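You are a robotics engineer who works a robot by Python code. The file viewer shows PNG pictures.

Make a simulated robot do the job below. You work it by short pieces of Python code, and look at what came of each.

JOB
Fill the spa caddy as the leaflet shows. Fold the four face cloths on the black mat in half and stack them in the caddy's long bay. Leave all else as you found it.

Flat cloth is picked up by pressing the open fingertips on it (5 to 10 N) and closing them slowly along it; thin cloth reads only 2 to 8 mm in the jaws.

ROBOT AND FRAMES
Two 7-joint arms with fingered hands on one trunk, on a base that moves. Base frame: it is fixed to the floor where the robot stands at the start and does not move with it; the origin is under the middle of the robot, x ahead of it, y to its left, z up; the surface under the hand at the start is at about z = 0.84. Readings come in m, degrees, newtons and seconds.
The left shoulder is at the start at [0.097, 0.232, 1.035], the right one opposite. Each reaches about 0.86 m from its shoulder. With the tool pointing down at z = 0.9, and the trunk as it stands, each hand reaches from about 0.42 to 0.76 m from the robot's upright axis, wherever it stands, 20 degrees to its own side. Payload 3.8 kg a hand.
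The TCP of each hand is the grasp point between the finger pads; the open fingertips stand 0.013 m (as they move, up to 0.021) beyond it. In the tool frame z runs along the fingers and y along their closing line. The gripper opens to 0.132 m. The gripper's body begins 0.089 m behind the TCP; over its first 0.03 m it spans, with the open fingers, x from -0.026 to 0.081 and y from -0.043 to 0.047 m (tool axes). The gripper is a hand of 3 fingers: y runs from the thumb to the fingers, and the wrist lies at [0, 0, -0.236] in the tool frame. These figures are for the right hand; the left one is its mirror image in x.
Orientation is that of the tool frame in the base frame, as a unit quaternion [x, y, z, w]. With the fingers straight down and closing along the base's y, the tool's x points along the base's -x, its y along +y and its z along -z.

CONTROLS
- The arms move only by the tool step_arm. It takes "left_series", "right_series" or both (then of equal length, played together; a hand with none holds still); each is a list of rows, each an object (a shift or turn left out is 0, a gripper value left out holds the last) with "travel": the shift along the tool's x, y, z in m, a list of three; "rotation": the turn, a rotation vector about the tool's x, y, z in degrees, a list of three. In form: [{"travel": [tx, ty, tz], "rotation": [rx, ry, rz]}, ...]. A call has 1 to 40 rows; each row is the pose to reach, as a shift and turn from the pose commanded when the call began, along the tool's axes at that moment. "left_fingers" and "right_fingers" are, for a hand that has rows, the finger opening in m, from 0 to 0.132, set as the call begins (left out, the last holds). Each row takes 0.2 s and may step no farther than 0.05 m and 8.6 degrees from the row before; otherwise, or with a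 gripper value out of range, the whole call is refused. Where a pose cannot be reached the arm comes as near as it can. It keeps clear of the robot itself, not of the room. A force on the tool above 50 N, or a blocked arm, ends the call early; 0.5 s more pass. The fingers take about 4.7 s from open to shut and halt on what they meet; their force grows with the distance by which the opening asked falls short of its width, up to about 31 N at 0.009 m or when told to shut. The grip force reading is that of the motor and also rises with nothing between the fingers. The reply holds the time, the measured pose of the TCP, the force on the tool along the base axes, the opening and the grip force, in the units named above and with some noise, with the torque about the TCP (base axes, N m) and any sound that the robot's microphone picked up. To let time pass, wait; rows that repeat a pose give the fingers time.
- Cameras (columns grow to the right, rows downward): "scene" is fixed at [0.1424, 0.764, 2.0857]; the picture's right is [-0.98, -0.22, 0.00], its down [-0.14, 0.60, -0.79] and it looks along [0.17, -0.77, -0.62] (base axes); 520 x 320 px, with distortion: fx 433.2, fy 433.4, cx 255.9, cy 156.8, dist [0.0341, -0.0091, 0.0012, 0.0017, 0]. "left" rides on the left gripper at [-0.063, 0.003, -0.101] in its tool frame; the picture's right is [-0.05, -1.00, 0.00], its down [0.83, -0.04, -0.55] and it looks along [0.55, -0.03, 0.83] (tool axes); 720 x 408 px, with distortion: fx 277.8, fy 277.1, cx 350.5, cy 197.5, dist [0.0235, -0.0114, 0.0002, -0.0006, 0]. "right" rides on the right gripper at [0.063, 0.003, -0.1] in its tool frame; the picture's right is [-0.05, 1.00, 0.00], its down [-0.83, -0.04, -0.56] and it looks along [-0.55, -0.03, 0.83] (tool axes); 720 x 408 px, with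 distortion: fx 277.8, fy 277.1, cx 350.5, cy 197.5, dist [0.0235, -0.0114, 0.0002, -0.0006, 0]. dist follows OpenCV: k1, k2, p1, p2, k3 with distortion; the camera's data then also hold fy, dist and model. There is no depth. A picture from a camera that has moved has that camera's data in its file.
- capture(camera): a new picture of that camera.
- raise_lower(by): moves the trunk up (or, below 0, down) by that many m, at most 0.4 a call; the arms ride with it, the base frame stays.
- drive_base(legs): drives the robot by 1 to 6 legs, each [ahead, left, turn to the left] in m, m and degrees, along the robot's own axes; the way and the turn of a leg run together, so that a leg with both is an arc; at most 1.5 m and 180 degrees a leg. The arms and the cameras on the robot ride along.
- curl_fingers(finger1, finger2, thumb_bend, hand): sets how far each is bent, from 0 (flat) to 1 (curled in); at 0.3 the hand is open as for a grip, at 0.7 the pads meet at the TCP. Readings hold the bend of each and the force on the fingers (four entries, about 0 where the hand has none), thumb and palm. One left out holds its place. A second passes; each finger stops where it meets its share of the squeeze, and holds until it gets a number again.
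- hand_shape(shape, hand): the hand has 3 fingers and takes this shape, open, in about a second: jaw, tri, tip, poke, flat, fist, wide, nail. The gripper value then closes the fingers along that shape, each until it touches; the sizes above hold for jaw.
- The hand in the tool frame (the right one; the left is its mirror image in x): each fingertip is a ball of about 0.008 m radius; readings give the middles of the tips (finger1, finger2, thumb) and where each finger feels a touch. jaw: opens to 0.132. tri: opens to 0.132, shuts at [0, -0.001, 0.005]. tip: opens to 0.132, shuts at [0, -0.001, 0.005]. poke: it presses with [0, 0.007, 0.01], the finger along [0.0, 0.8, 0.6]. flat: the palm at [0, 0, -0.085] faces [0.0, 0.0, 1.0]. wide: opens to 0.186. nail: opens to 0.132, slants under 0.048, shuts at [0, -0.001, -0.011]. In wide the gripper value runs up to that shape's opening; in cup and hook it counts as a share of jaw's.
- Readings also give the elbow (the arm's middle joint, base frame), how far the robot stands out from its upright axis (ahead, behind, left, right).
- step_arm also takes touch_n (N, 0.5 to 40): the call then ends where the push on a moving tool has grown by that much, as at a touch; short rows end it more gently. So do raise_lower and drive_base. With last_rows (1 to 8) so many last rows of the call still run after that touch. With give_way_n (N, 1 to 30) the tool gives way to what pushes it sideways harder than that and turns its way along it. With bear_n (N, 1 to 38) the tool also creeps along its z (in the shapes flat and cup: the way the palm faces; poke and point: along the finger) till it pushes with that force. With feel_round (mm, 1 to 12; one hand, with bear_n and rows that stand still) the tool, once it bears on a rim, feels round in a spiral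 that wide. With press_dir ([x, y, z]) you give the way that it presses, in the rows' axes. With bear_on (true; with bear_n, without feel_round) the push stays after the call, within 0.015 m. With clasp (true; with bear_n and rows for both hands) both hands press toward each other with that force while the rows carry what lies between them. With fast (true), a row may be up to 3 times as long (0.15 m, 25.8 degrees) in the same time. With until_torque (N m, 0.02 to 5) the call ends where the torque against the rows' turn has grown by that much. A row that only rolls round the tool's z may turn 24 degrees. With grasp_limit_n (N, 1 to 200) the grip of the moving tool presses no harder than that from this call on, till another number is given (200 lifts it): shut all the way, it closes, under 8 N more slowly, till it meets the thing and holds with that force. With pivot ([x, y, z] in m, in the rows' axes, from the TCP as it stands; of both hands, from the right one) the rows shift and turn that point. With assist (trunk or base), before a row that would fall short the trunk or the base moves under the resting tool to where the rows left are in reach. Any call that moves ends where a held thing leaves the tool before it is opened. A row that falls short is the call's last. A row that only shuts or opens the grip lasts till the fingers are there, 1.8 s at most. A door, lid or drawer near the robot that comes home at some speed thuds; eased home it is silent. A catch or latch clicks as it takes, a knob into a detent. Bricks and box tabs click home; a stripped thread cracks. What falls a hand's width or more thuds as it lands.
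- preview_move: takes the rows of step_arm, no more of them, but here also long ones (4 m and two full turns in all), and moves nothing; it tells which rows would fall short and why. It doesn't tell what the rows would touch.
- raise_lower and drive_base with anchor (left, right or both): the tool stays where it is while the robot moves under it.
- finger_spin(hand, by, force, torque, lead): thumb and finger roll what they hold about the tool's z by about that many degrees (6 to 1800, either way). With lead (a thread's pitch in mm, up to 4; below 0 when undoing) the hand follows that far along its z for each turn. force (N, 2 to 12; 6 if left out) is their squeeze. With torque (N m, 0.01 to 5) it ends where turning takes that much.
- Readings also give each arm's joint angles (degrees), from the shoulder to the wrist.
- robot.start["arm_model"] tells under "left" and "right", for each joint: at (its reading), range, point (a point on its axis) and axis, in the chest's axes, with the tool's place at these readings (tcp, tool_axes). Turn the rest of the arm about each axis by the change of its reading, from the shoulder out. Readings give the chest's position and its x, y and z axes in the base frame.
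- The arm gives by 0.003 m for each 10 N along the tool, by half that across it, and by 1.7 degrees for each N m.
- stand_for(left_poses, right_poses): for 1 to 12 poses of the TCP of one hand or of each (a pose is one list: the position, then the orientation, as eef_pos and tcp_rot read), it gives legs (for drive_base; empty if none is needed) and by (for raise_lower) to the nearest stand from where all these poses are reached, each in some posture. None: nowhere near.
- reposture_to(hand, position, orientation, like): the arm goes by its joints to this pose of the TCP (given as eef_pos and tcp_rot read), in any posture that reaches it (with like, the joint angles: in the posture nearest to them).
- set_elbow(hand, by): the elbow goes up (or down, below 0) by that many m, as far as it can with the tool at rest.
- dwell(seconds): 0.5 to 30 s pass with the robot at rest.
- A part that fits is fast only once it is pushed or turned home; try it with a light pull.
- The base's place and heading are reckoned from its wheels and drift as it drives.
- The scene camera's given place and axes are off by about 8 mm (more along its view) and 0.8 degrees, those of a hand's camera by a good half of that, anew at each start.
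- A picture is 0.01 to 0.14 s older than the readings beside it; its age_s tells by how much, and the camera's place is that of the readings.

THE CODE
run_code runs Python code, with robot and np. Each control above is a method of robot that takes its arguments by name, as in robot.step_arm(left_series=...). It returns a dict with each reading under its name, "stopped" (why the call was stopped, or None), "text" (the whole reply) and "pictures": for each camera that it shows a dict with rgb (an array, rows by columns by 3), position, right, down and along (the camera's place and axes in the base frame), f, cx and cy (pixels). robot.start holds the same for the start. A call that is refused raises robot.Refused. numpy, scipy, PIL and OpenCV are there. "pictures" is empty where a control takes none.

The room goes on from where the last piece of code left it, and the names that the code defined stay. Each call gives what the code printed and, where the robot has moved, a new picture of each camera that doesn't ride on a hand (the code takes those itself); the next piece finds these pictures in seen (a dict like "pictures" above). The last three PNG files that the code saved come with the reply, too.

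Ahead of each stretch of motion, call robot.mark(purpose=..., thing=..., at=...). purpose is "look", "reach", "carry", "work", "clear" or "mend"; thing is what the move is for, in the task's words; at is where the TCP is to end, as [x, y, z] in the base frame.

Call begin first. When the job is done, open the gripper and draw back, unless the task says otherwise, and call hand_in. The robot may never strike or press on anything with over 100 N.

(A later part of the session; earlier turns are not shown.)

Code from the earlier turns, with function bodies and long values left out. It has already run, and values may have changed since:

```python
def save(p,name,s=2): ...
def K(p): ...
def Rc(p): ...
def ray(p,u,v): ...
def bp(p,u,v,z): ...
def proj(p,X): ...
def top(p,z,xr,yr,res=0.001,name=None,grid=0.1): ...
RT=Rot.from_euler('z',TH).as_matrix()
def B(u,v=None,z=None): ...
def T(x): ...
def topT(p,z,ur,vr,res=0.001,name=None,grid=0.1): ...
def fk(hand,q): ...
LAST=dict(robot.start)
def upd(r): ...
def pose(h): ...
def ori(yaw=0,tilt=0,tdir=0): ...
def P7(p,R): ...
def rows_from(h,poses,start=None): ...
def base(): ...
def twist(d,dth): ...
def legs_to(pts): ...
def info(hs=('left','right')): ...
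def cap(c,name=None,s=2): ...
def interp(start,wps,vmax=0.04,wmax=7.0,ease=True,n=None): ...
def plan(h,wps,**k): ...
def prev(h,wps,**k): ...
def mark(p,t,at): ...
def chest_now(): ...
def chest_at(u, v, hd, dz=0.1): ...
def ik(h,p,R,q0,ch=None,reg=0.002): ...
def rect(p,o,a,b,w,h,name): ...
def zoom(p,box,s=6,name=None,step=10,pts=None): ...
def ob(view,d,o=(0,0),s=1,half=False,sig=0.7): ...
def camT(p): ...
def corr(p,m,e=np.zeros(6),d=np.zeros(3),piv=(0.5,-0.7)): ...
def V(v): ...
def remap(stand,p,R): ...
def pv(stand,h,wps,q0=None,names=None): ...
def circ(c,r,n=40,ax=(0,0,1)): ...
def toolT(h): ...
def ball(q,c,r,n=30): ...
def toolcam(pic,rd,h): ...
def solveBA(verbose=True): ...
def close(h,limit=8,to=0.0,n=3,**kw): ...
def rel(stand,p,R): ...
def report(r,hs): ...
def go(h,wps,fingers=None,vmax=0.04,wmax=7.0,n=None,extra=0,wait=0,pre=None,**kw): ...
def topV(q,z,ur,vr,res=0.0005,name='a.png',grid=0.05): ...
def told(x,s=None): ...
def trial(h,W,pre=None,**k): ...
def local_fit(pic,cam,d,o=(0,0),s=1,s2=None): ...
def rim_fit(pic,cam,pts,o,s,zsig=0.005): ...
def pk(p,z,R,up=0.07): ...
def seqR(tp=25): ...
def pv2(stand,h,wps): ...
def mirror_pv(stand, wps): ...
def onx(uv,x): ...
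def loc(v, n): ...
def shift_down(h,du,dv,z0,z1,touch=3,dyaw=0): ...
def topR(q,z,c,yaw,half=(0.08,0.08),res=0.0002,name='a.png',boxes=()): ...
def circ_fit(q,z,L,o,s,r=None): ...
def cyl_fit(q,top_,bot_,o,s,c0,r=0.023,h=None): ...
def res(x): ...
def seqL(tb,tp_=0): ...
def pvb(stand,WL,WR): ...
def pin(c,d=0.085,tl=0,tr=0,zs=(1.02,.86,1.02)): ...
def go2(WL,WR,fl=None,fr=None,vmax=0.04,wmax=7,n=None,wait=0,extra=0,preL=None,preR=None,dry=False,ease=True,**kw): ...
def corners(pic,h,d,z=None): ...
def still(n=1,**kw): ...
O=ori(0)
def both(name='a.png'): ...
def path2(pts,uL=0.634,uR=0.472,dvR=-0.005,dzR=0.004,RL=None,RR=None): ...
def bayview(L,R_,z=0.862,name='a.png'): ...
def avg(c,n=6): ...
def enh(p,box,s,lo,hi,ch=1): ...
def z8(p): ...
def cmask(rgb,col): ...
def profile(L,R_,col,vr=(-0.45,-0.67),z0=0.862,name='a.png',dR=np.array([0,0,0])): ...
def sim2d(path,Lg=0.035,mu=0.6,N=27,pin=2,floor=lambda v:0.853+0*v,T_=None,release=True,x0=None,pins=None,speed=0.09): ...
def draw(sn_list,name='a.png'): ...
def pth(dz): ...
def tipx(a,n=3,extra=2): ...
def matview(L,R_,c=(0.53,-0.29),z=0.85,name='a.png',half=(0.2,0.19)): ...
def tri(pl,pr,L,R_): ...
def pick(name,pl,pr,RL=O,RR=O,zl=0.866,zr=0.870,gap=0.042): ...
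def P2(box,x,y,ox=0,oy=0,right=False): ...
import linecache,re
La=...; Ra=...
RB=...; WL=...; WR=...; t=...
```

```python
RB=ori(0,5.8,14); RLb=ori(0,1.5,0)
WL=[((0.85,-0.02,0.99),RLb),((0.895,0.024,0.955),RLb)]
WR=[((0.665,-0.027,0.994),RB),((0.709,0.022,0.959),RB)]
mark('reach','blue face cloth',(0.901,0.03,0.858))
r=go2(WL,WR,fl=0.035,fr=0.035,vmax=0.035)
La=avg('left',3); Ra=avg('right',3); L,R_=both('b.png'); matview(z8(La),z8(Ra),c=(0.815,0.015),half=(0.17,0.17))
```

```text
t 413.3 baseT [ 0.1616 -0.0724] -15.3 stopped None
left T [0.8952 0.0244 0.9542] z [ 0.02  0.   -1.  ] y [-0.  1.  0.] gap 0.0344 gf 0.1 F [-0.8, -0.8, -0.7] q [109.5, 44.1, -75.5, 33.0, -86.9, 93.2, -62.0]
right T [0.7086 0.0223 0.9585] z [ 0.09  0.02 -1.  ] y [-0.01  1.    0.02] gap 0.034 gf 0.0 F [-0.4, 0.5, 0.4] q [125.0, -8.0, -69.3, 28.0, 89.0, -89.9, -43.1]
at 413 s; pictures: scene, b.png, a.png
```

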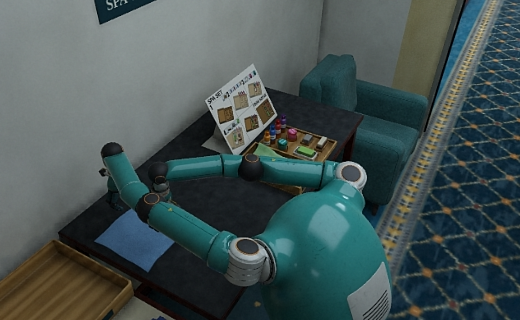

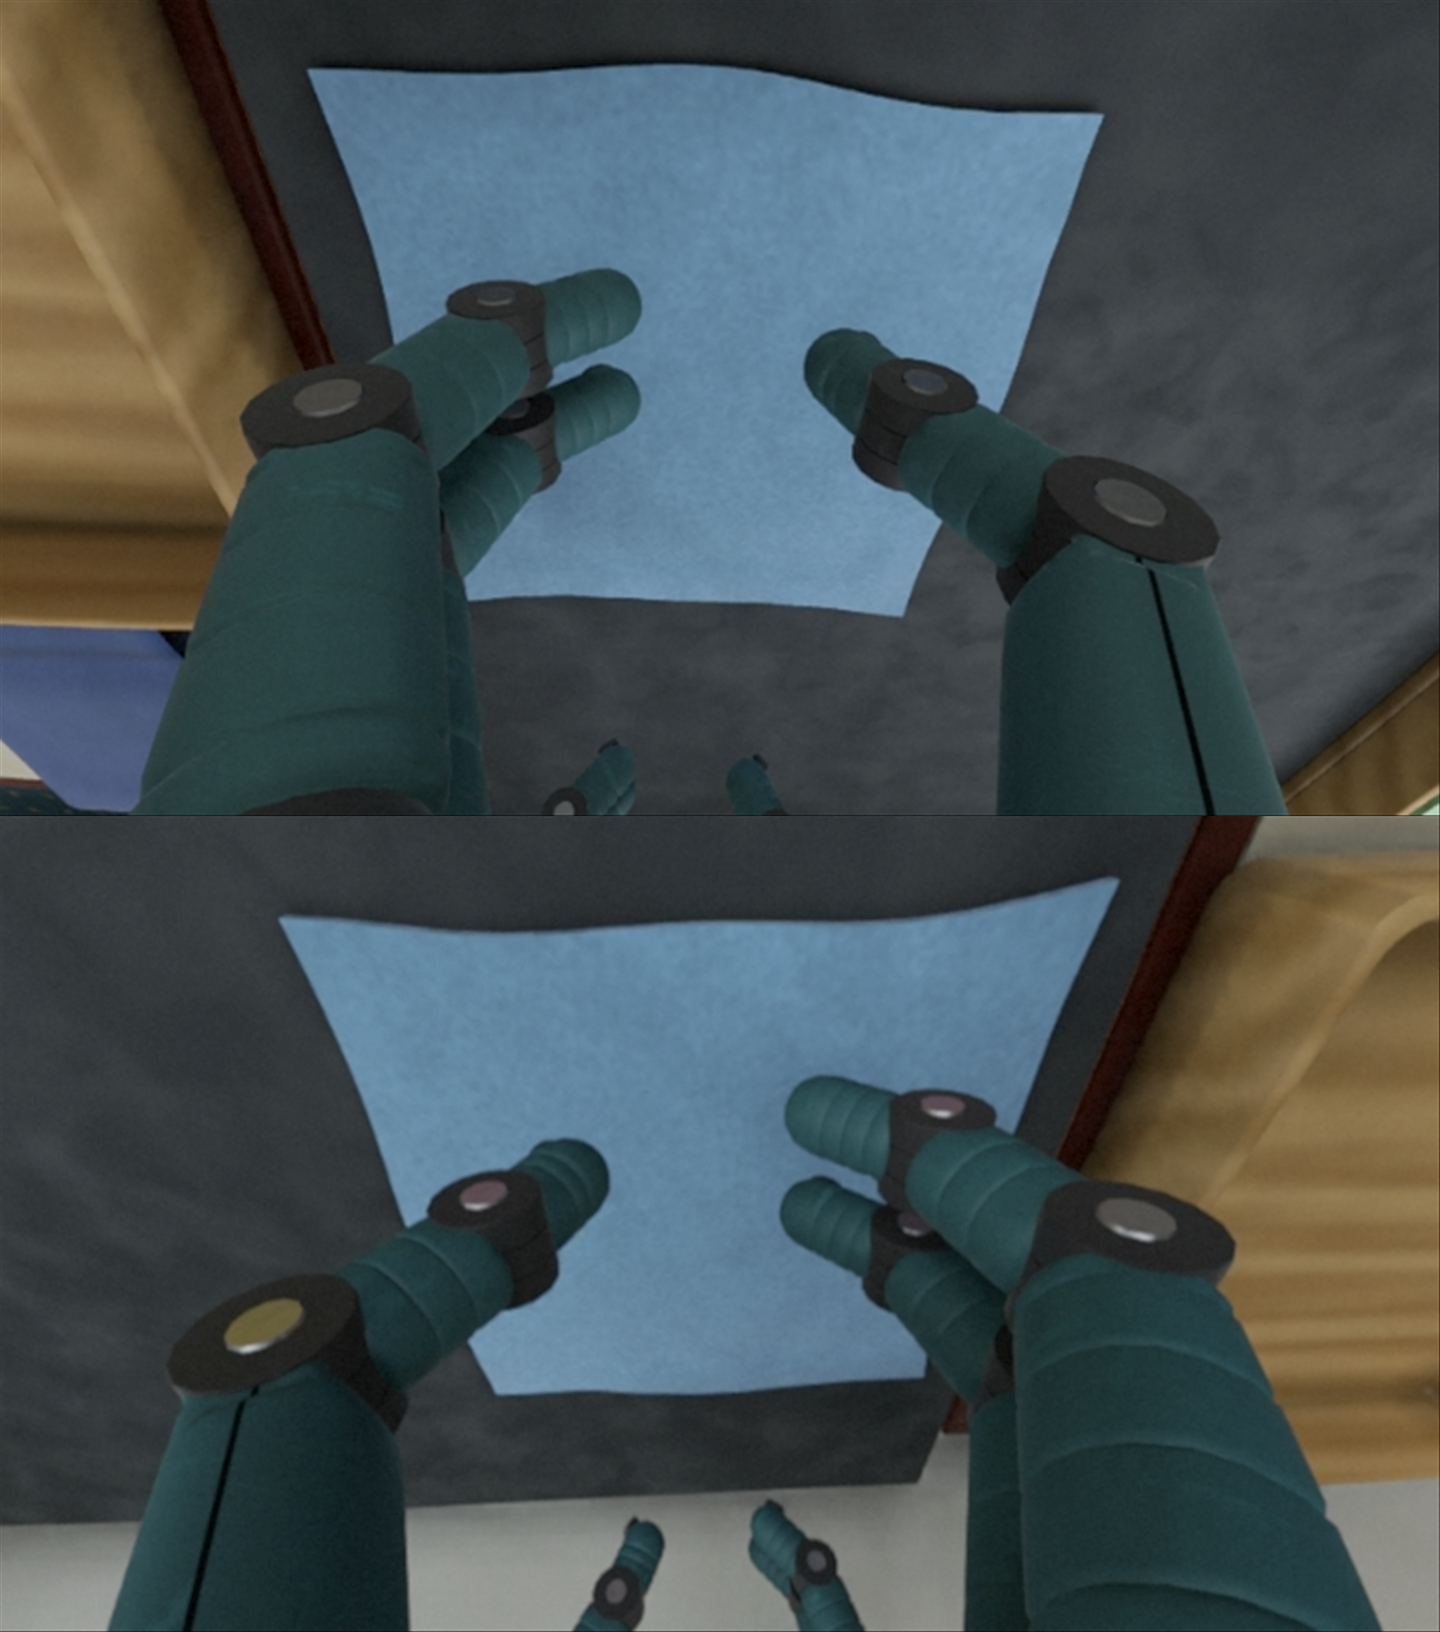

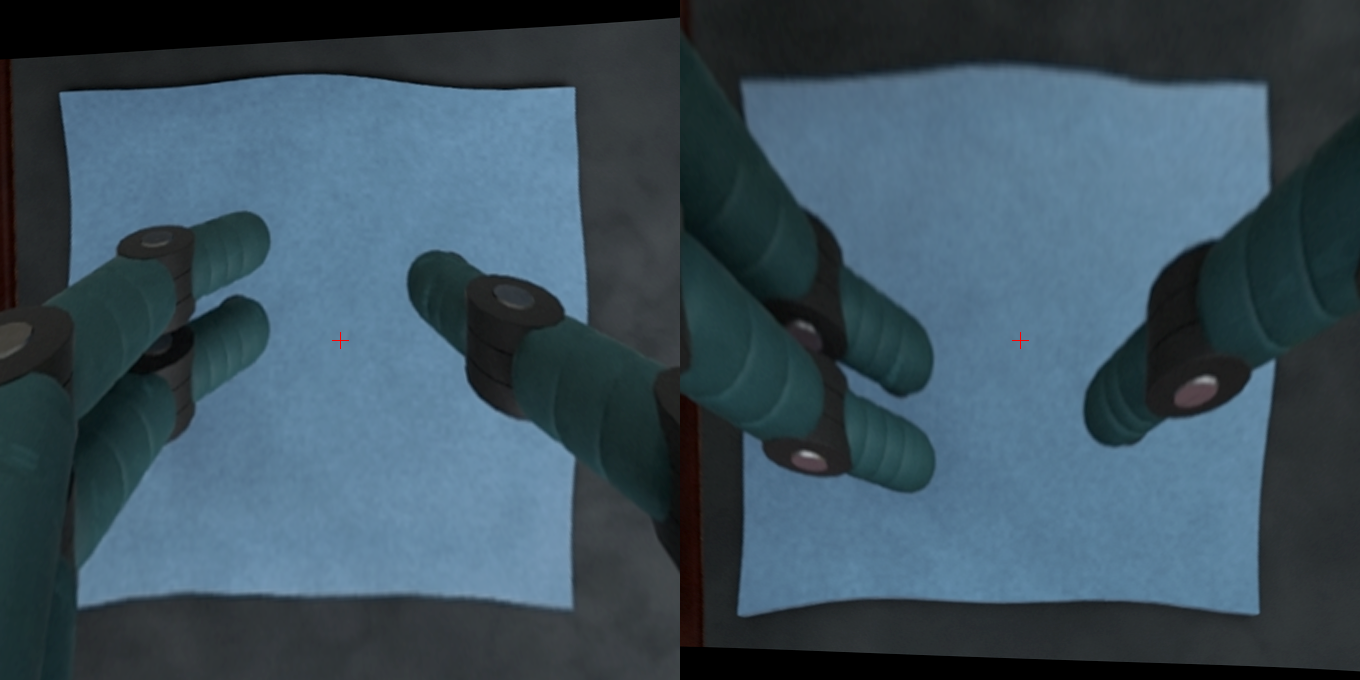

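```python
ok=False
for uR,tr,uL,tl in [(0.715,6.0,0.901,1.5),(0.713,6.2,0.899,1.5),(0.713,6.8,0.899,2),(0.711,7,0.897,2)]:
    RB=ori(0,tr,14); RLb=ori(0,tl,0)
    WL=[((uL,0.038,0.90),RLb),((uL,0.038,0.854),RLb)]; WR=[((uR,0.038,0.904),RB),((uR,0.038,0.858),RB)]
    t=go2(WL,WR,vmax=0.02,dry=True)
    print(uR,tr,uL,' | '.join(re.sub(r'would fall short','',l)[:130] for l in t.split('\n') if 'fingertips' not in l))
    if 'short' not in t: ok=True; break
if ok: L,R_=pick('blue face cloth',(uL,0.038),(uR,0.038),RLb,RB,gap=0.035)
```

```text
0.715 6.0 0.901 right hand : row 5, 6, 7 (row 5: the arm is stretched; short by 0.009 m and 0.0 degrees; the last pose is in reach with the trunk 
0.713 6.2 0.899 every row is in reach
t 415.2 baseT [ 0.1616 -0.0723] -15.3 stopped None
left T [0.8987 0.0383 0.867 ] z [ 0.03 -0.01 -1.  ] y [ 0.    1.   -0.01] gap 0.0344 gf 0.1 F [-0.4, -0.4, -0.6] q [101.2, 44.1, -75.8, 35.0, -87.6, 84.5, -62.6]
right T [0.7123 0.0373 0.8704] z [ 0.11  0.03 -0.99] y [0.01 1.   0.03] gap 0.034 gf 0.1 F [-0.6, 0.4, -0.2] q [118.8, -17.4, -72.7, 15.5, 86.3, -81.1, -47.5]
t 416.5 baseT [ 0.1617 -0.0724] -15.3 stopped None
left T [0.8989 0.0376 0.858 ] z [ 0.03 -0.01 -1.  ] y [ 0.01  1.   -0.01] gap 0.0355 gf 0.0 F [0.1, 0.1, 9.1] q [100.4, 43.3, -75.8, 34.1, -87.7, 83.5, -63.0]
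right T [0.7129 0.0369 0.8626] z [ 0.11  0.03 -0.99] y [0.01 1.   0.03] gap 0.0349 gf 0.1 F [1.8, 0.6, 7.1] q [118.3, -18.7, -72.6, 13.0, 85.9, -80.1, -48.9]
    right hand out of reach, approached as far as the arm can: row 4 (row 4: the arm is stretched; short by 0.0 m and 0.0 degrees)
[0.11, -0.08, -0.02] [-0.03, -0.07, -0.03]
t 420.9 baseT [ 0.1616 -0.0724] -15.3 stopped None
left T [0.8989 0.0377 0.8564] z [ 0.03 -0.   -1.  ] y [ 0.  1. -0.] gap 0.0105 gf 21.6 F [-1.5, 2.3, 6.5] q [100.4, 43.3, -75.8, 34.0, -87.8, 83.4, -62.9]
right T [0.7125 0.0372 0.8607] z [ 0.11  0.03 -0.99] y [0.01 1.   0.03] gap 0.0057 gf 22.0 F [1.2, 1.0, 6.6] q [118.1, -18.7, -72.5, 13.1, 85.8, -80.1, -48.7]
[[-0.0122, 0.0074, 0.0033], [0.0117, 0.009, 0.0033], [-0.0002, -0.0079, -0.0003]] [[0.013, 0.0095, 0.0032], [-0.0127, -0.0062, 0.0021], [0.0005, -0.0069, -0.0002]]
at 421 s; pictures: scene, a.png
```

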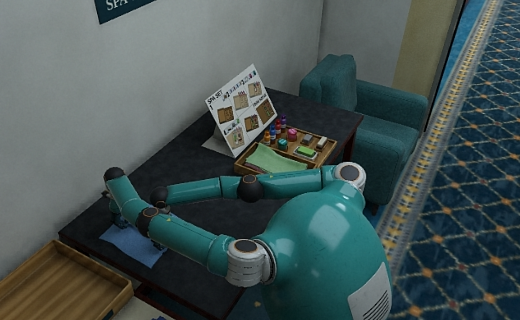

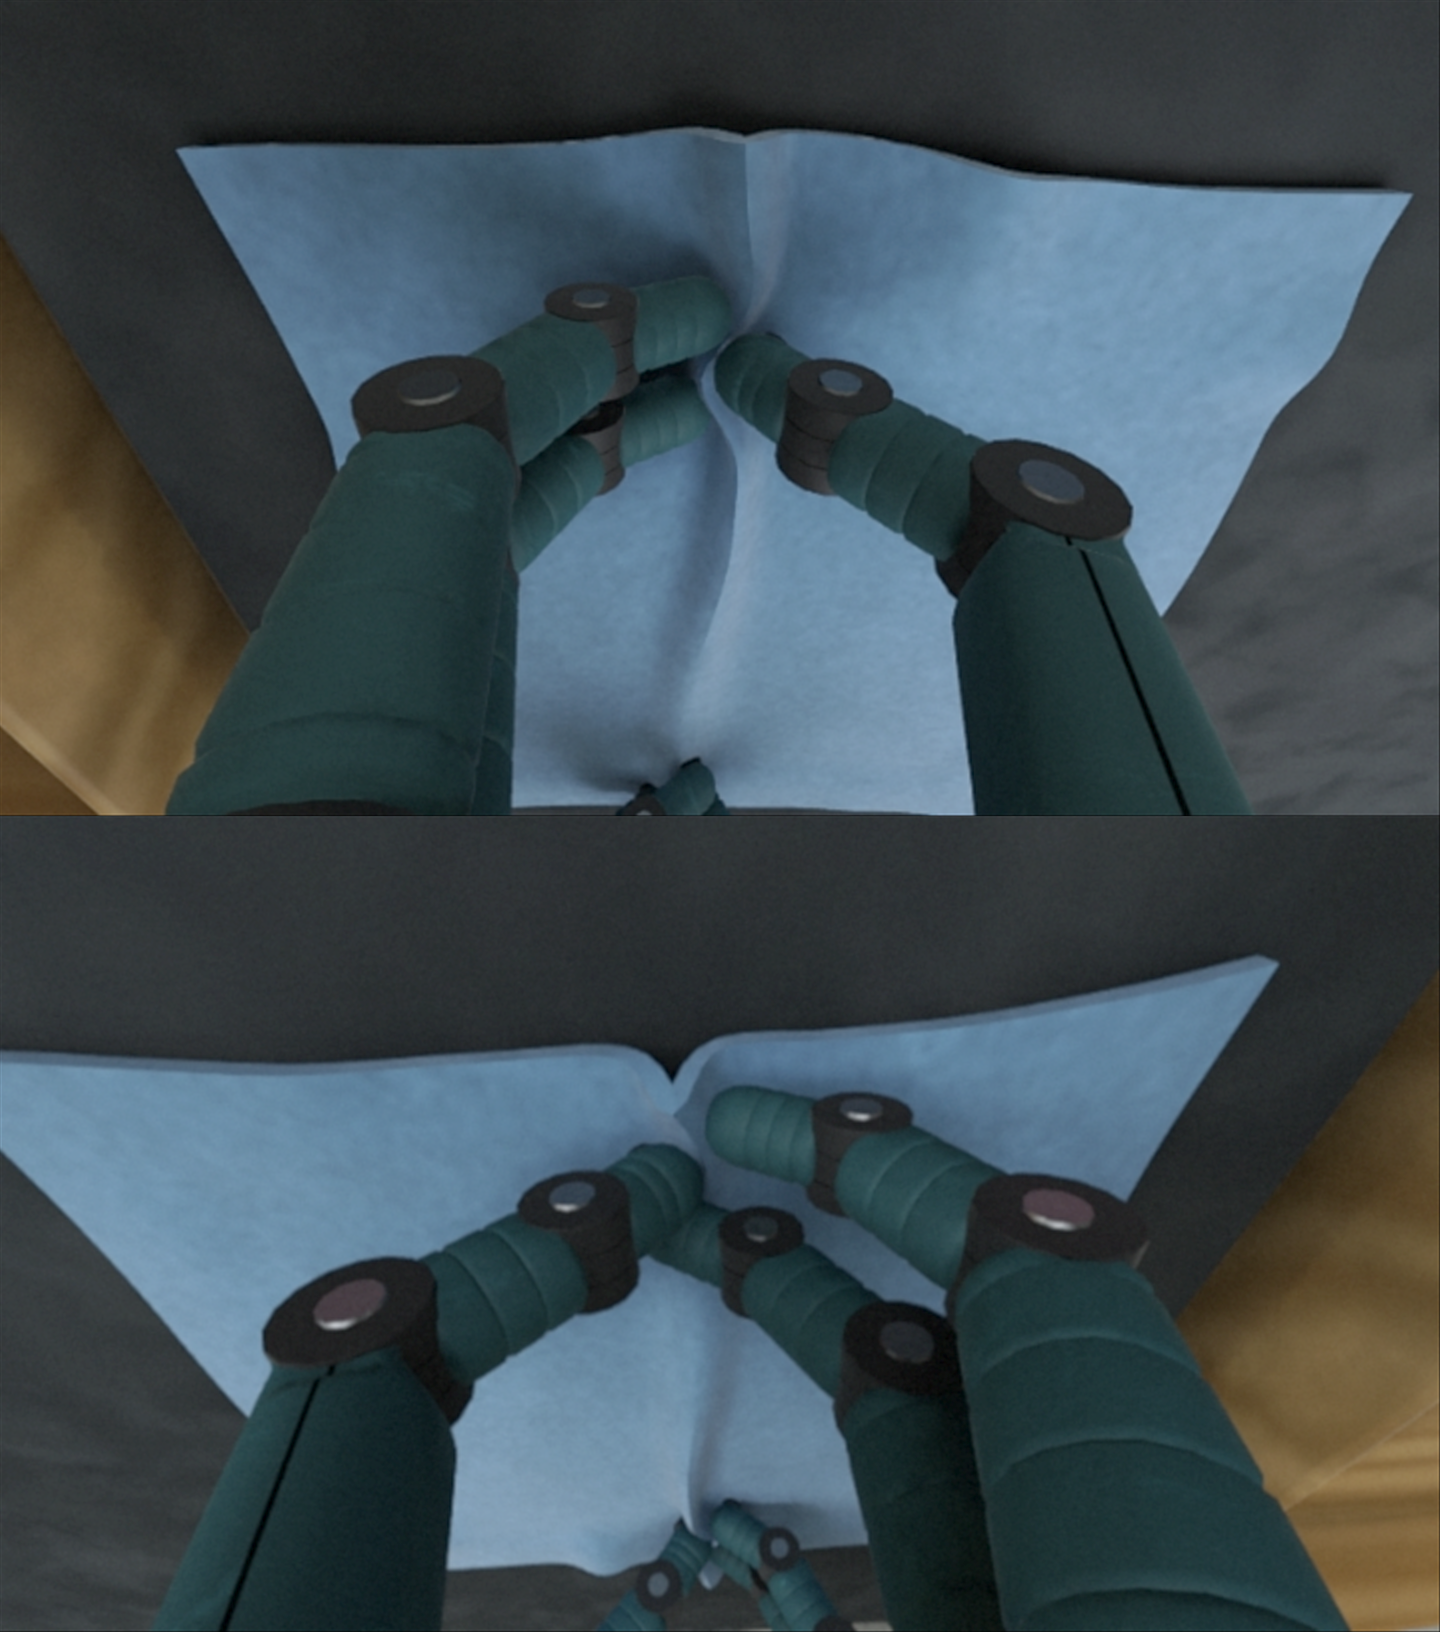

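```python
print(LAST['left_finger forces'],LAST['right_finger forces'])
print([l for l in LAST['text'].split('\n') if 'touch' in l])
La=avg('left',3); Ra=avg('right',3)
zoom(z8(Ra),(270,90,430,250),6,name='b.png')
matview(z8(La),z8(Ra),c=(0.815,0.025),half=(0.17,0.17))
```

```text
[0.1, 0.1, 0.0, 0.0, 0.0, 0.0] [0.0, 0.0, 0.1, 0.0, 0.0, 0.0]
[]
at 421 s; pictures: b.png, a.png
```

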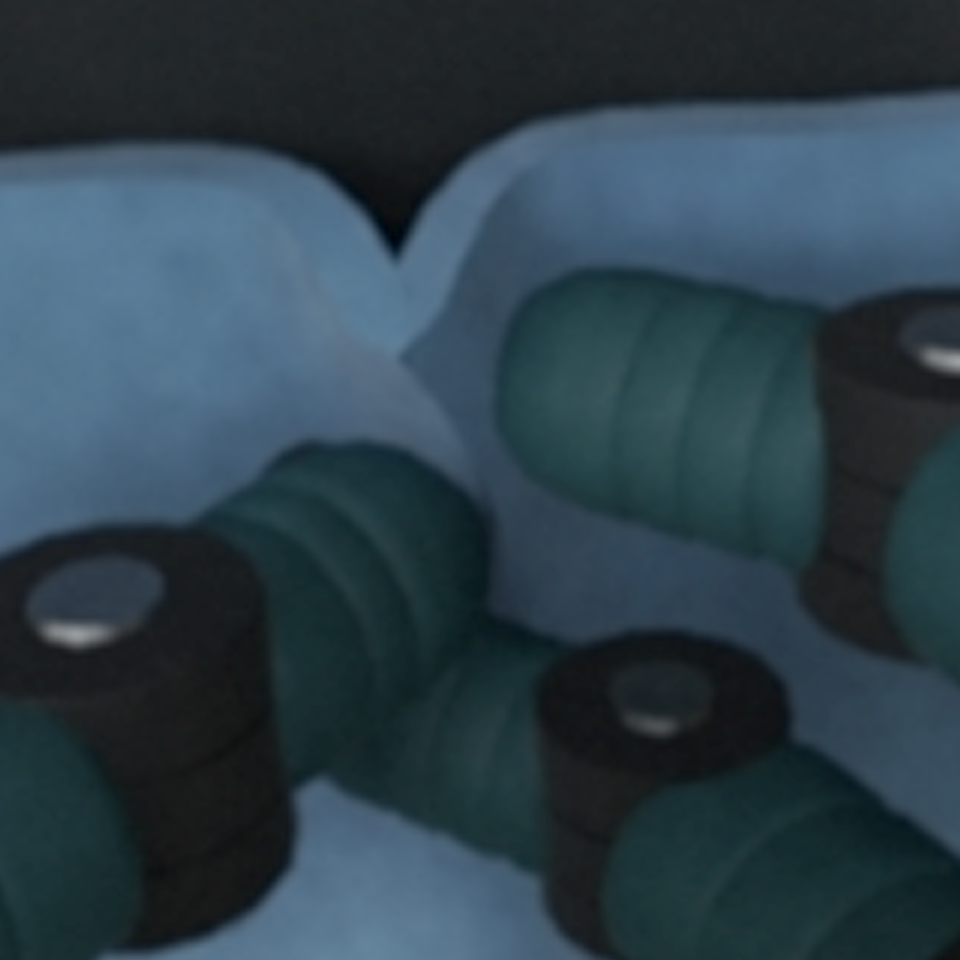

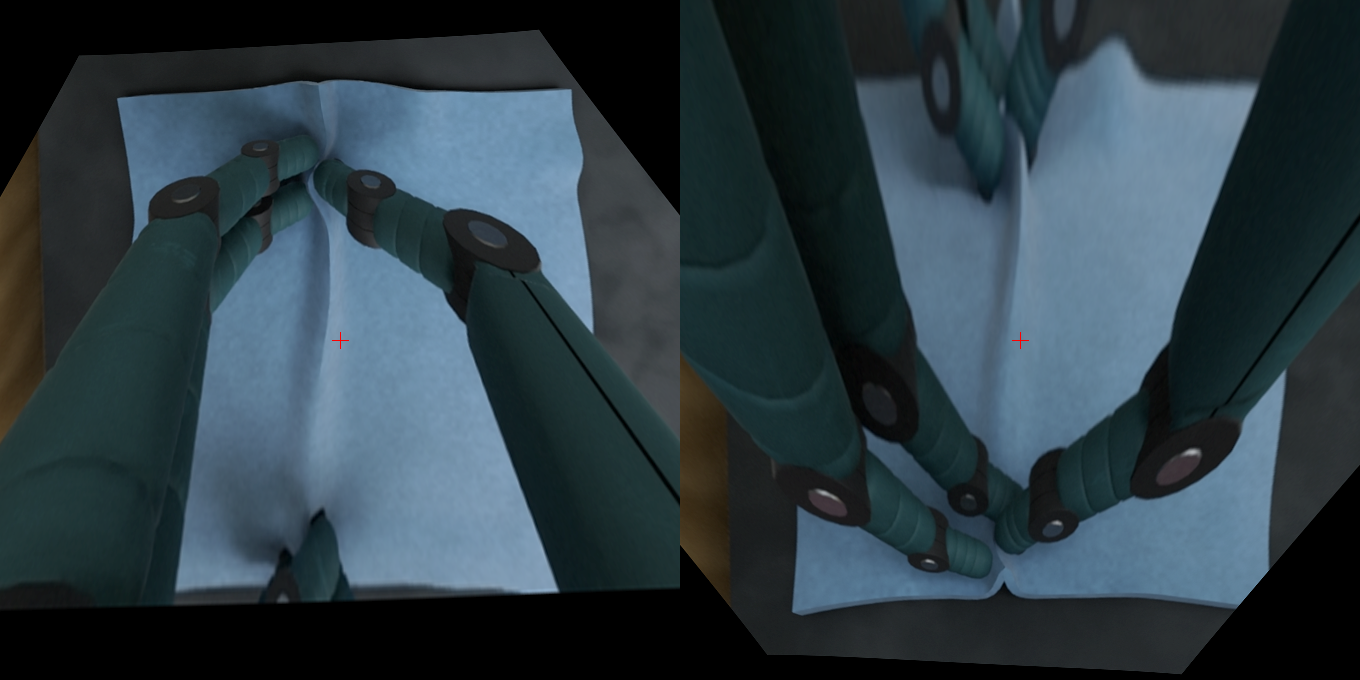

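```python
mark('work','blue face cloth',(0.89,0.03,0.98))
WL=[((0.899,0.038,0.89),RLb),((0.897,0.036,0.925),RLb)]
WR=[((0.712,0.037,0.894),RB),((0.711,0.035,0.929),RB)]
r=go2(WL,WR,vmax=0.016)
L,R_=both('a.png')
```

```text
t 422.6 baseT [ 0.1616 -0.0724] -15.3 stopped None
left T [0.8976 0.0355 0.9212] z [ 0.02  0.   -1.  ] y [-0.  1.  0.] gap 0.0059 gf 21.6 F [-0.9, -0.3, -0.9] q [106.4, 45.6, -75.6, 35.8, -87.2, 90.1, -61.4]
right T [0.7115 0.0346 0.9259] z [ 0.1   0.02 -0.99] y [-0.    1.    0.02] gap 0.005 gf 22.0 F [-0.4, 0.4, 0.1] q [125.2, -14.7, -72.9, 16.9, 91.4, -86.3, -47.6]
at 423 s; pictures: scene, a.png
```

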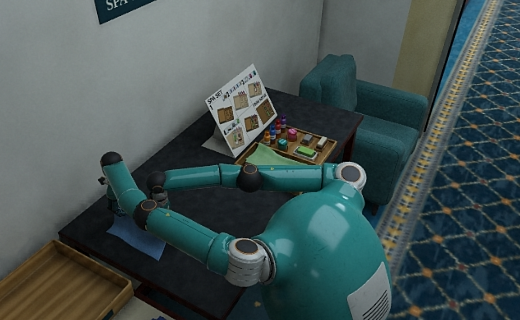

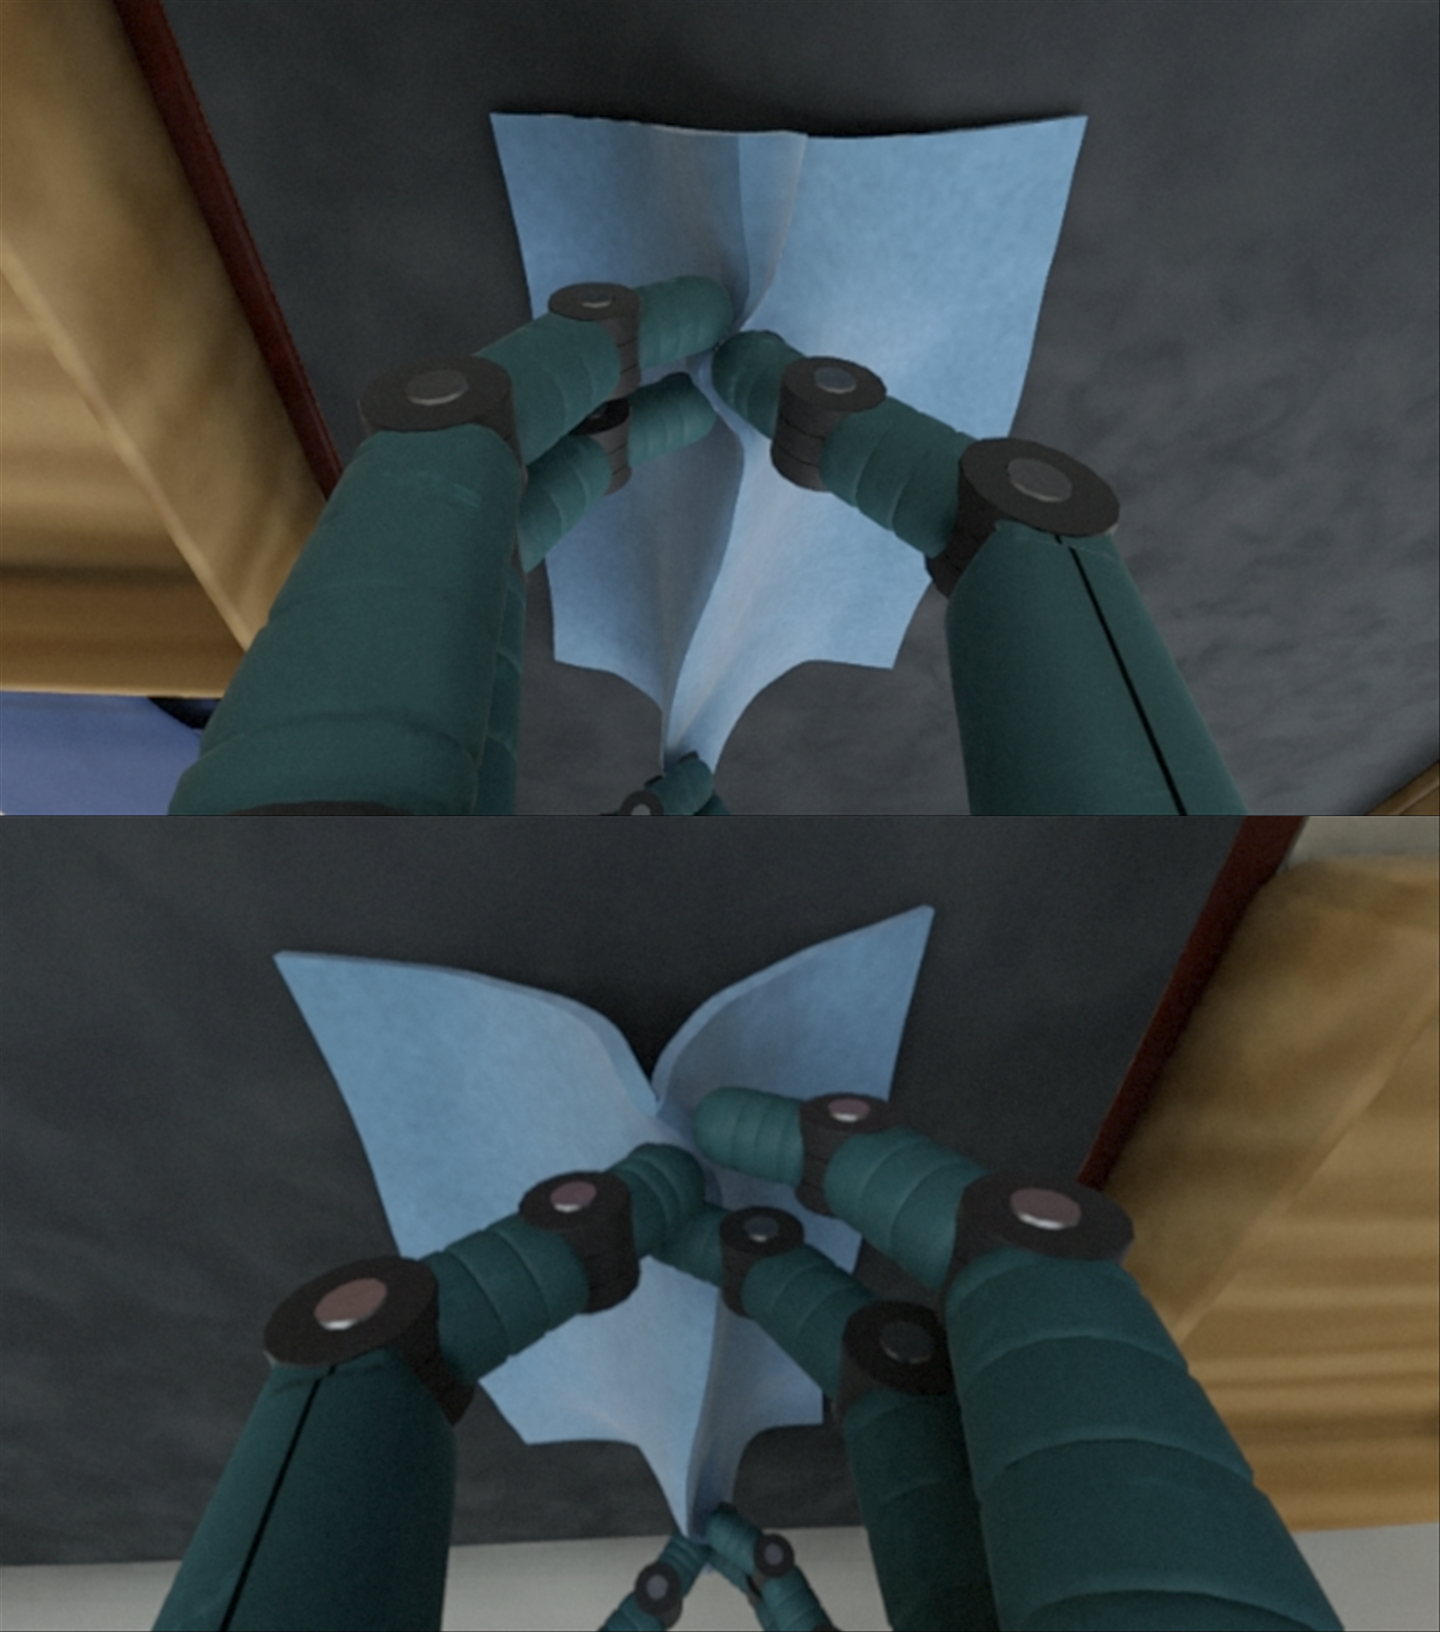

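```python
corners(L,'left',{'farL':(491,113),'farR':(1087,117),'nearL':(556,659),'nearR':(892,667)},z=0.85)
corners(R_,'right',{'nearR':(277,957-816),'nearL':(932,909-816),'farR':(527,1443-816),'farL':(822,1423-816)},z=0.852)
cur=np.array([0.1616,-0.0724]); tgt=np.array([0.074,-0.381]); dh=np.radians(4.7)
Rz=np.array([[np.cos(dh),-np.sin(dh)],[np.sin(dh),np.cos(dh)]])
pl=cur+Rz@(np.array([0.640,-0.42])-tgt); pr=cur+Rz@(np.array([0.4535,-0.421])-tgt); print(pl,pr)
OB=ori(4.7)
print((RT.T@OB).round(3))
WL=[((0.89,0.03,0.985),RLb),((0.855,0.01,1.03),ori(2)),((pl[0],pl[1],1.055),OB)]
WR=[((0.704,0.027,0.989),RB),((0.669,0.004,1.034),ori(2,3,14)),((pr[0],pr[1],1.059),OB)]
t=go2(WL,WR,vmax=0.02,dry=True); print(t.split('\n')[0])
A,Bq=path2([(-0.47,1.04),(-0.53,0.975),(-0.59,0.92),(-0.53,1.02)],uL=0.64,uR=0.4535)
print(pvb((0.074,-0.381,-20),A,Bq))
```

```text
left farL [0.9364 0.1003 0.85  ]
left farR [ 0.9452 -0.0649  0.85  ]
left nearL [0.684  0.1014 0.85  ]
left nearR [ 0.6873 -0.0727  0.85  ]
right nearR [ 0.6842 -0.0755  0.852 ]
right nearL [0.6799 0.0997 0.852 ]
right farR [ 0.9467 -0.0708  0.852 ]
right farL [0.9404 0.0972 0.852 ]
[ 0.7289 -0.0649] [ 0.5431 -0.0812]
[[-0.997 -0.082  0.   ]
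 [-0.082  0.997  0.   ]
 [ 0.     0.    -1.   ]]
every row is in reach
every row is in reach
at 423 s; pictures: scene
```

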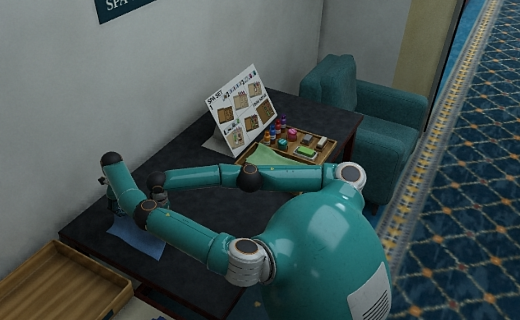

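```python
mark('work','blue face cloth',(pl[0],pl[1],1.055))
r=go2(WL,WR,vmax=0.02)
L,R_=both('b.png')
if r['stopped'] is None and min(r['left_finger_gap'],r['right_finger_gap'])>0.002:
    mark('carry','blue face cloth',(0.64,-0.585,0.925))
    r=upd(robot.drive_base(legs=legs_to([(0.075,-0.378,-19.9)]))); report(r,['left','right'])
    La=avg('left',3); Ra=avg('right',3); L,R_=both('a.png'); bayview(L,R_,z=0.891,name='c.png')
```

```text
t 426.3 baseT [ 0.1616 -0.0724] -15.3 stopped None
left T [ 0.7289 -0.065   1.0545] z [-0.  0. -1.] y [-0.08  1.    0.  ] gap 0.0042 gf 21.8 F [-0.2, -0.2, -1.2] q [116.6, 56.1, -69.7, 82.3, -77.4, 102.6, -16.2]
right T [ 0.5434 -0.0815  1.0583] z [ 0.01  0.   -1.  ] y [-0.08  1.    0.  ] gap 0.005 gf 22.3 F [-0.4, 0.4, 0.0] q [124.3, 27.0, -63.3, 94.3, 105.9, -100.9, -12.1]
t 430.5 baseT [ 0.0812 -0.3757] -19.5 stopped None
left T [ 0.6448 -0.4103  1.0541] z [ 0.  0. -1.] y [-0.01  1.    0.  ] gap 0.0042 gf 21.9 F [-0.5, -0.4, -0.8] q [116.4, 56.5, -69.5, 82.8, -77.4, 102.2, -16.1]
right T [ 0.4586 -0.4146  1.0582] z [ 0.  0. -1.] y [-0.01  1.    0.  ] gap 0.005 gf 21.5 F [-0.3, 0.1, -0.2] q [124.3, 26.9, -63.3, 94.2, 105.9, -100.9, -12.2]
at 432 s; pictures: scene, b.png, a.png, c.png
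```

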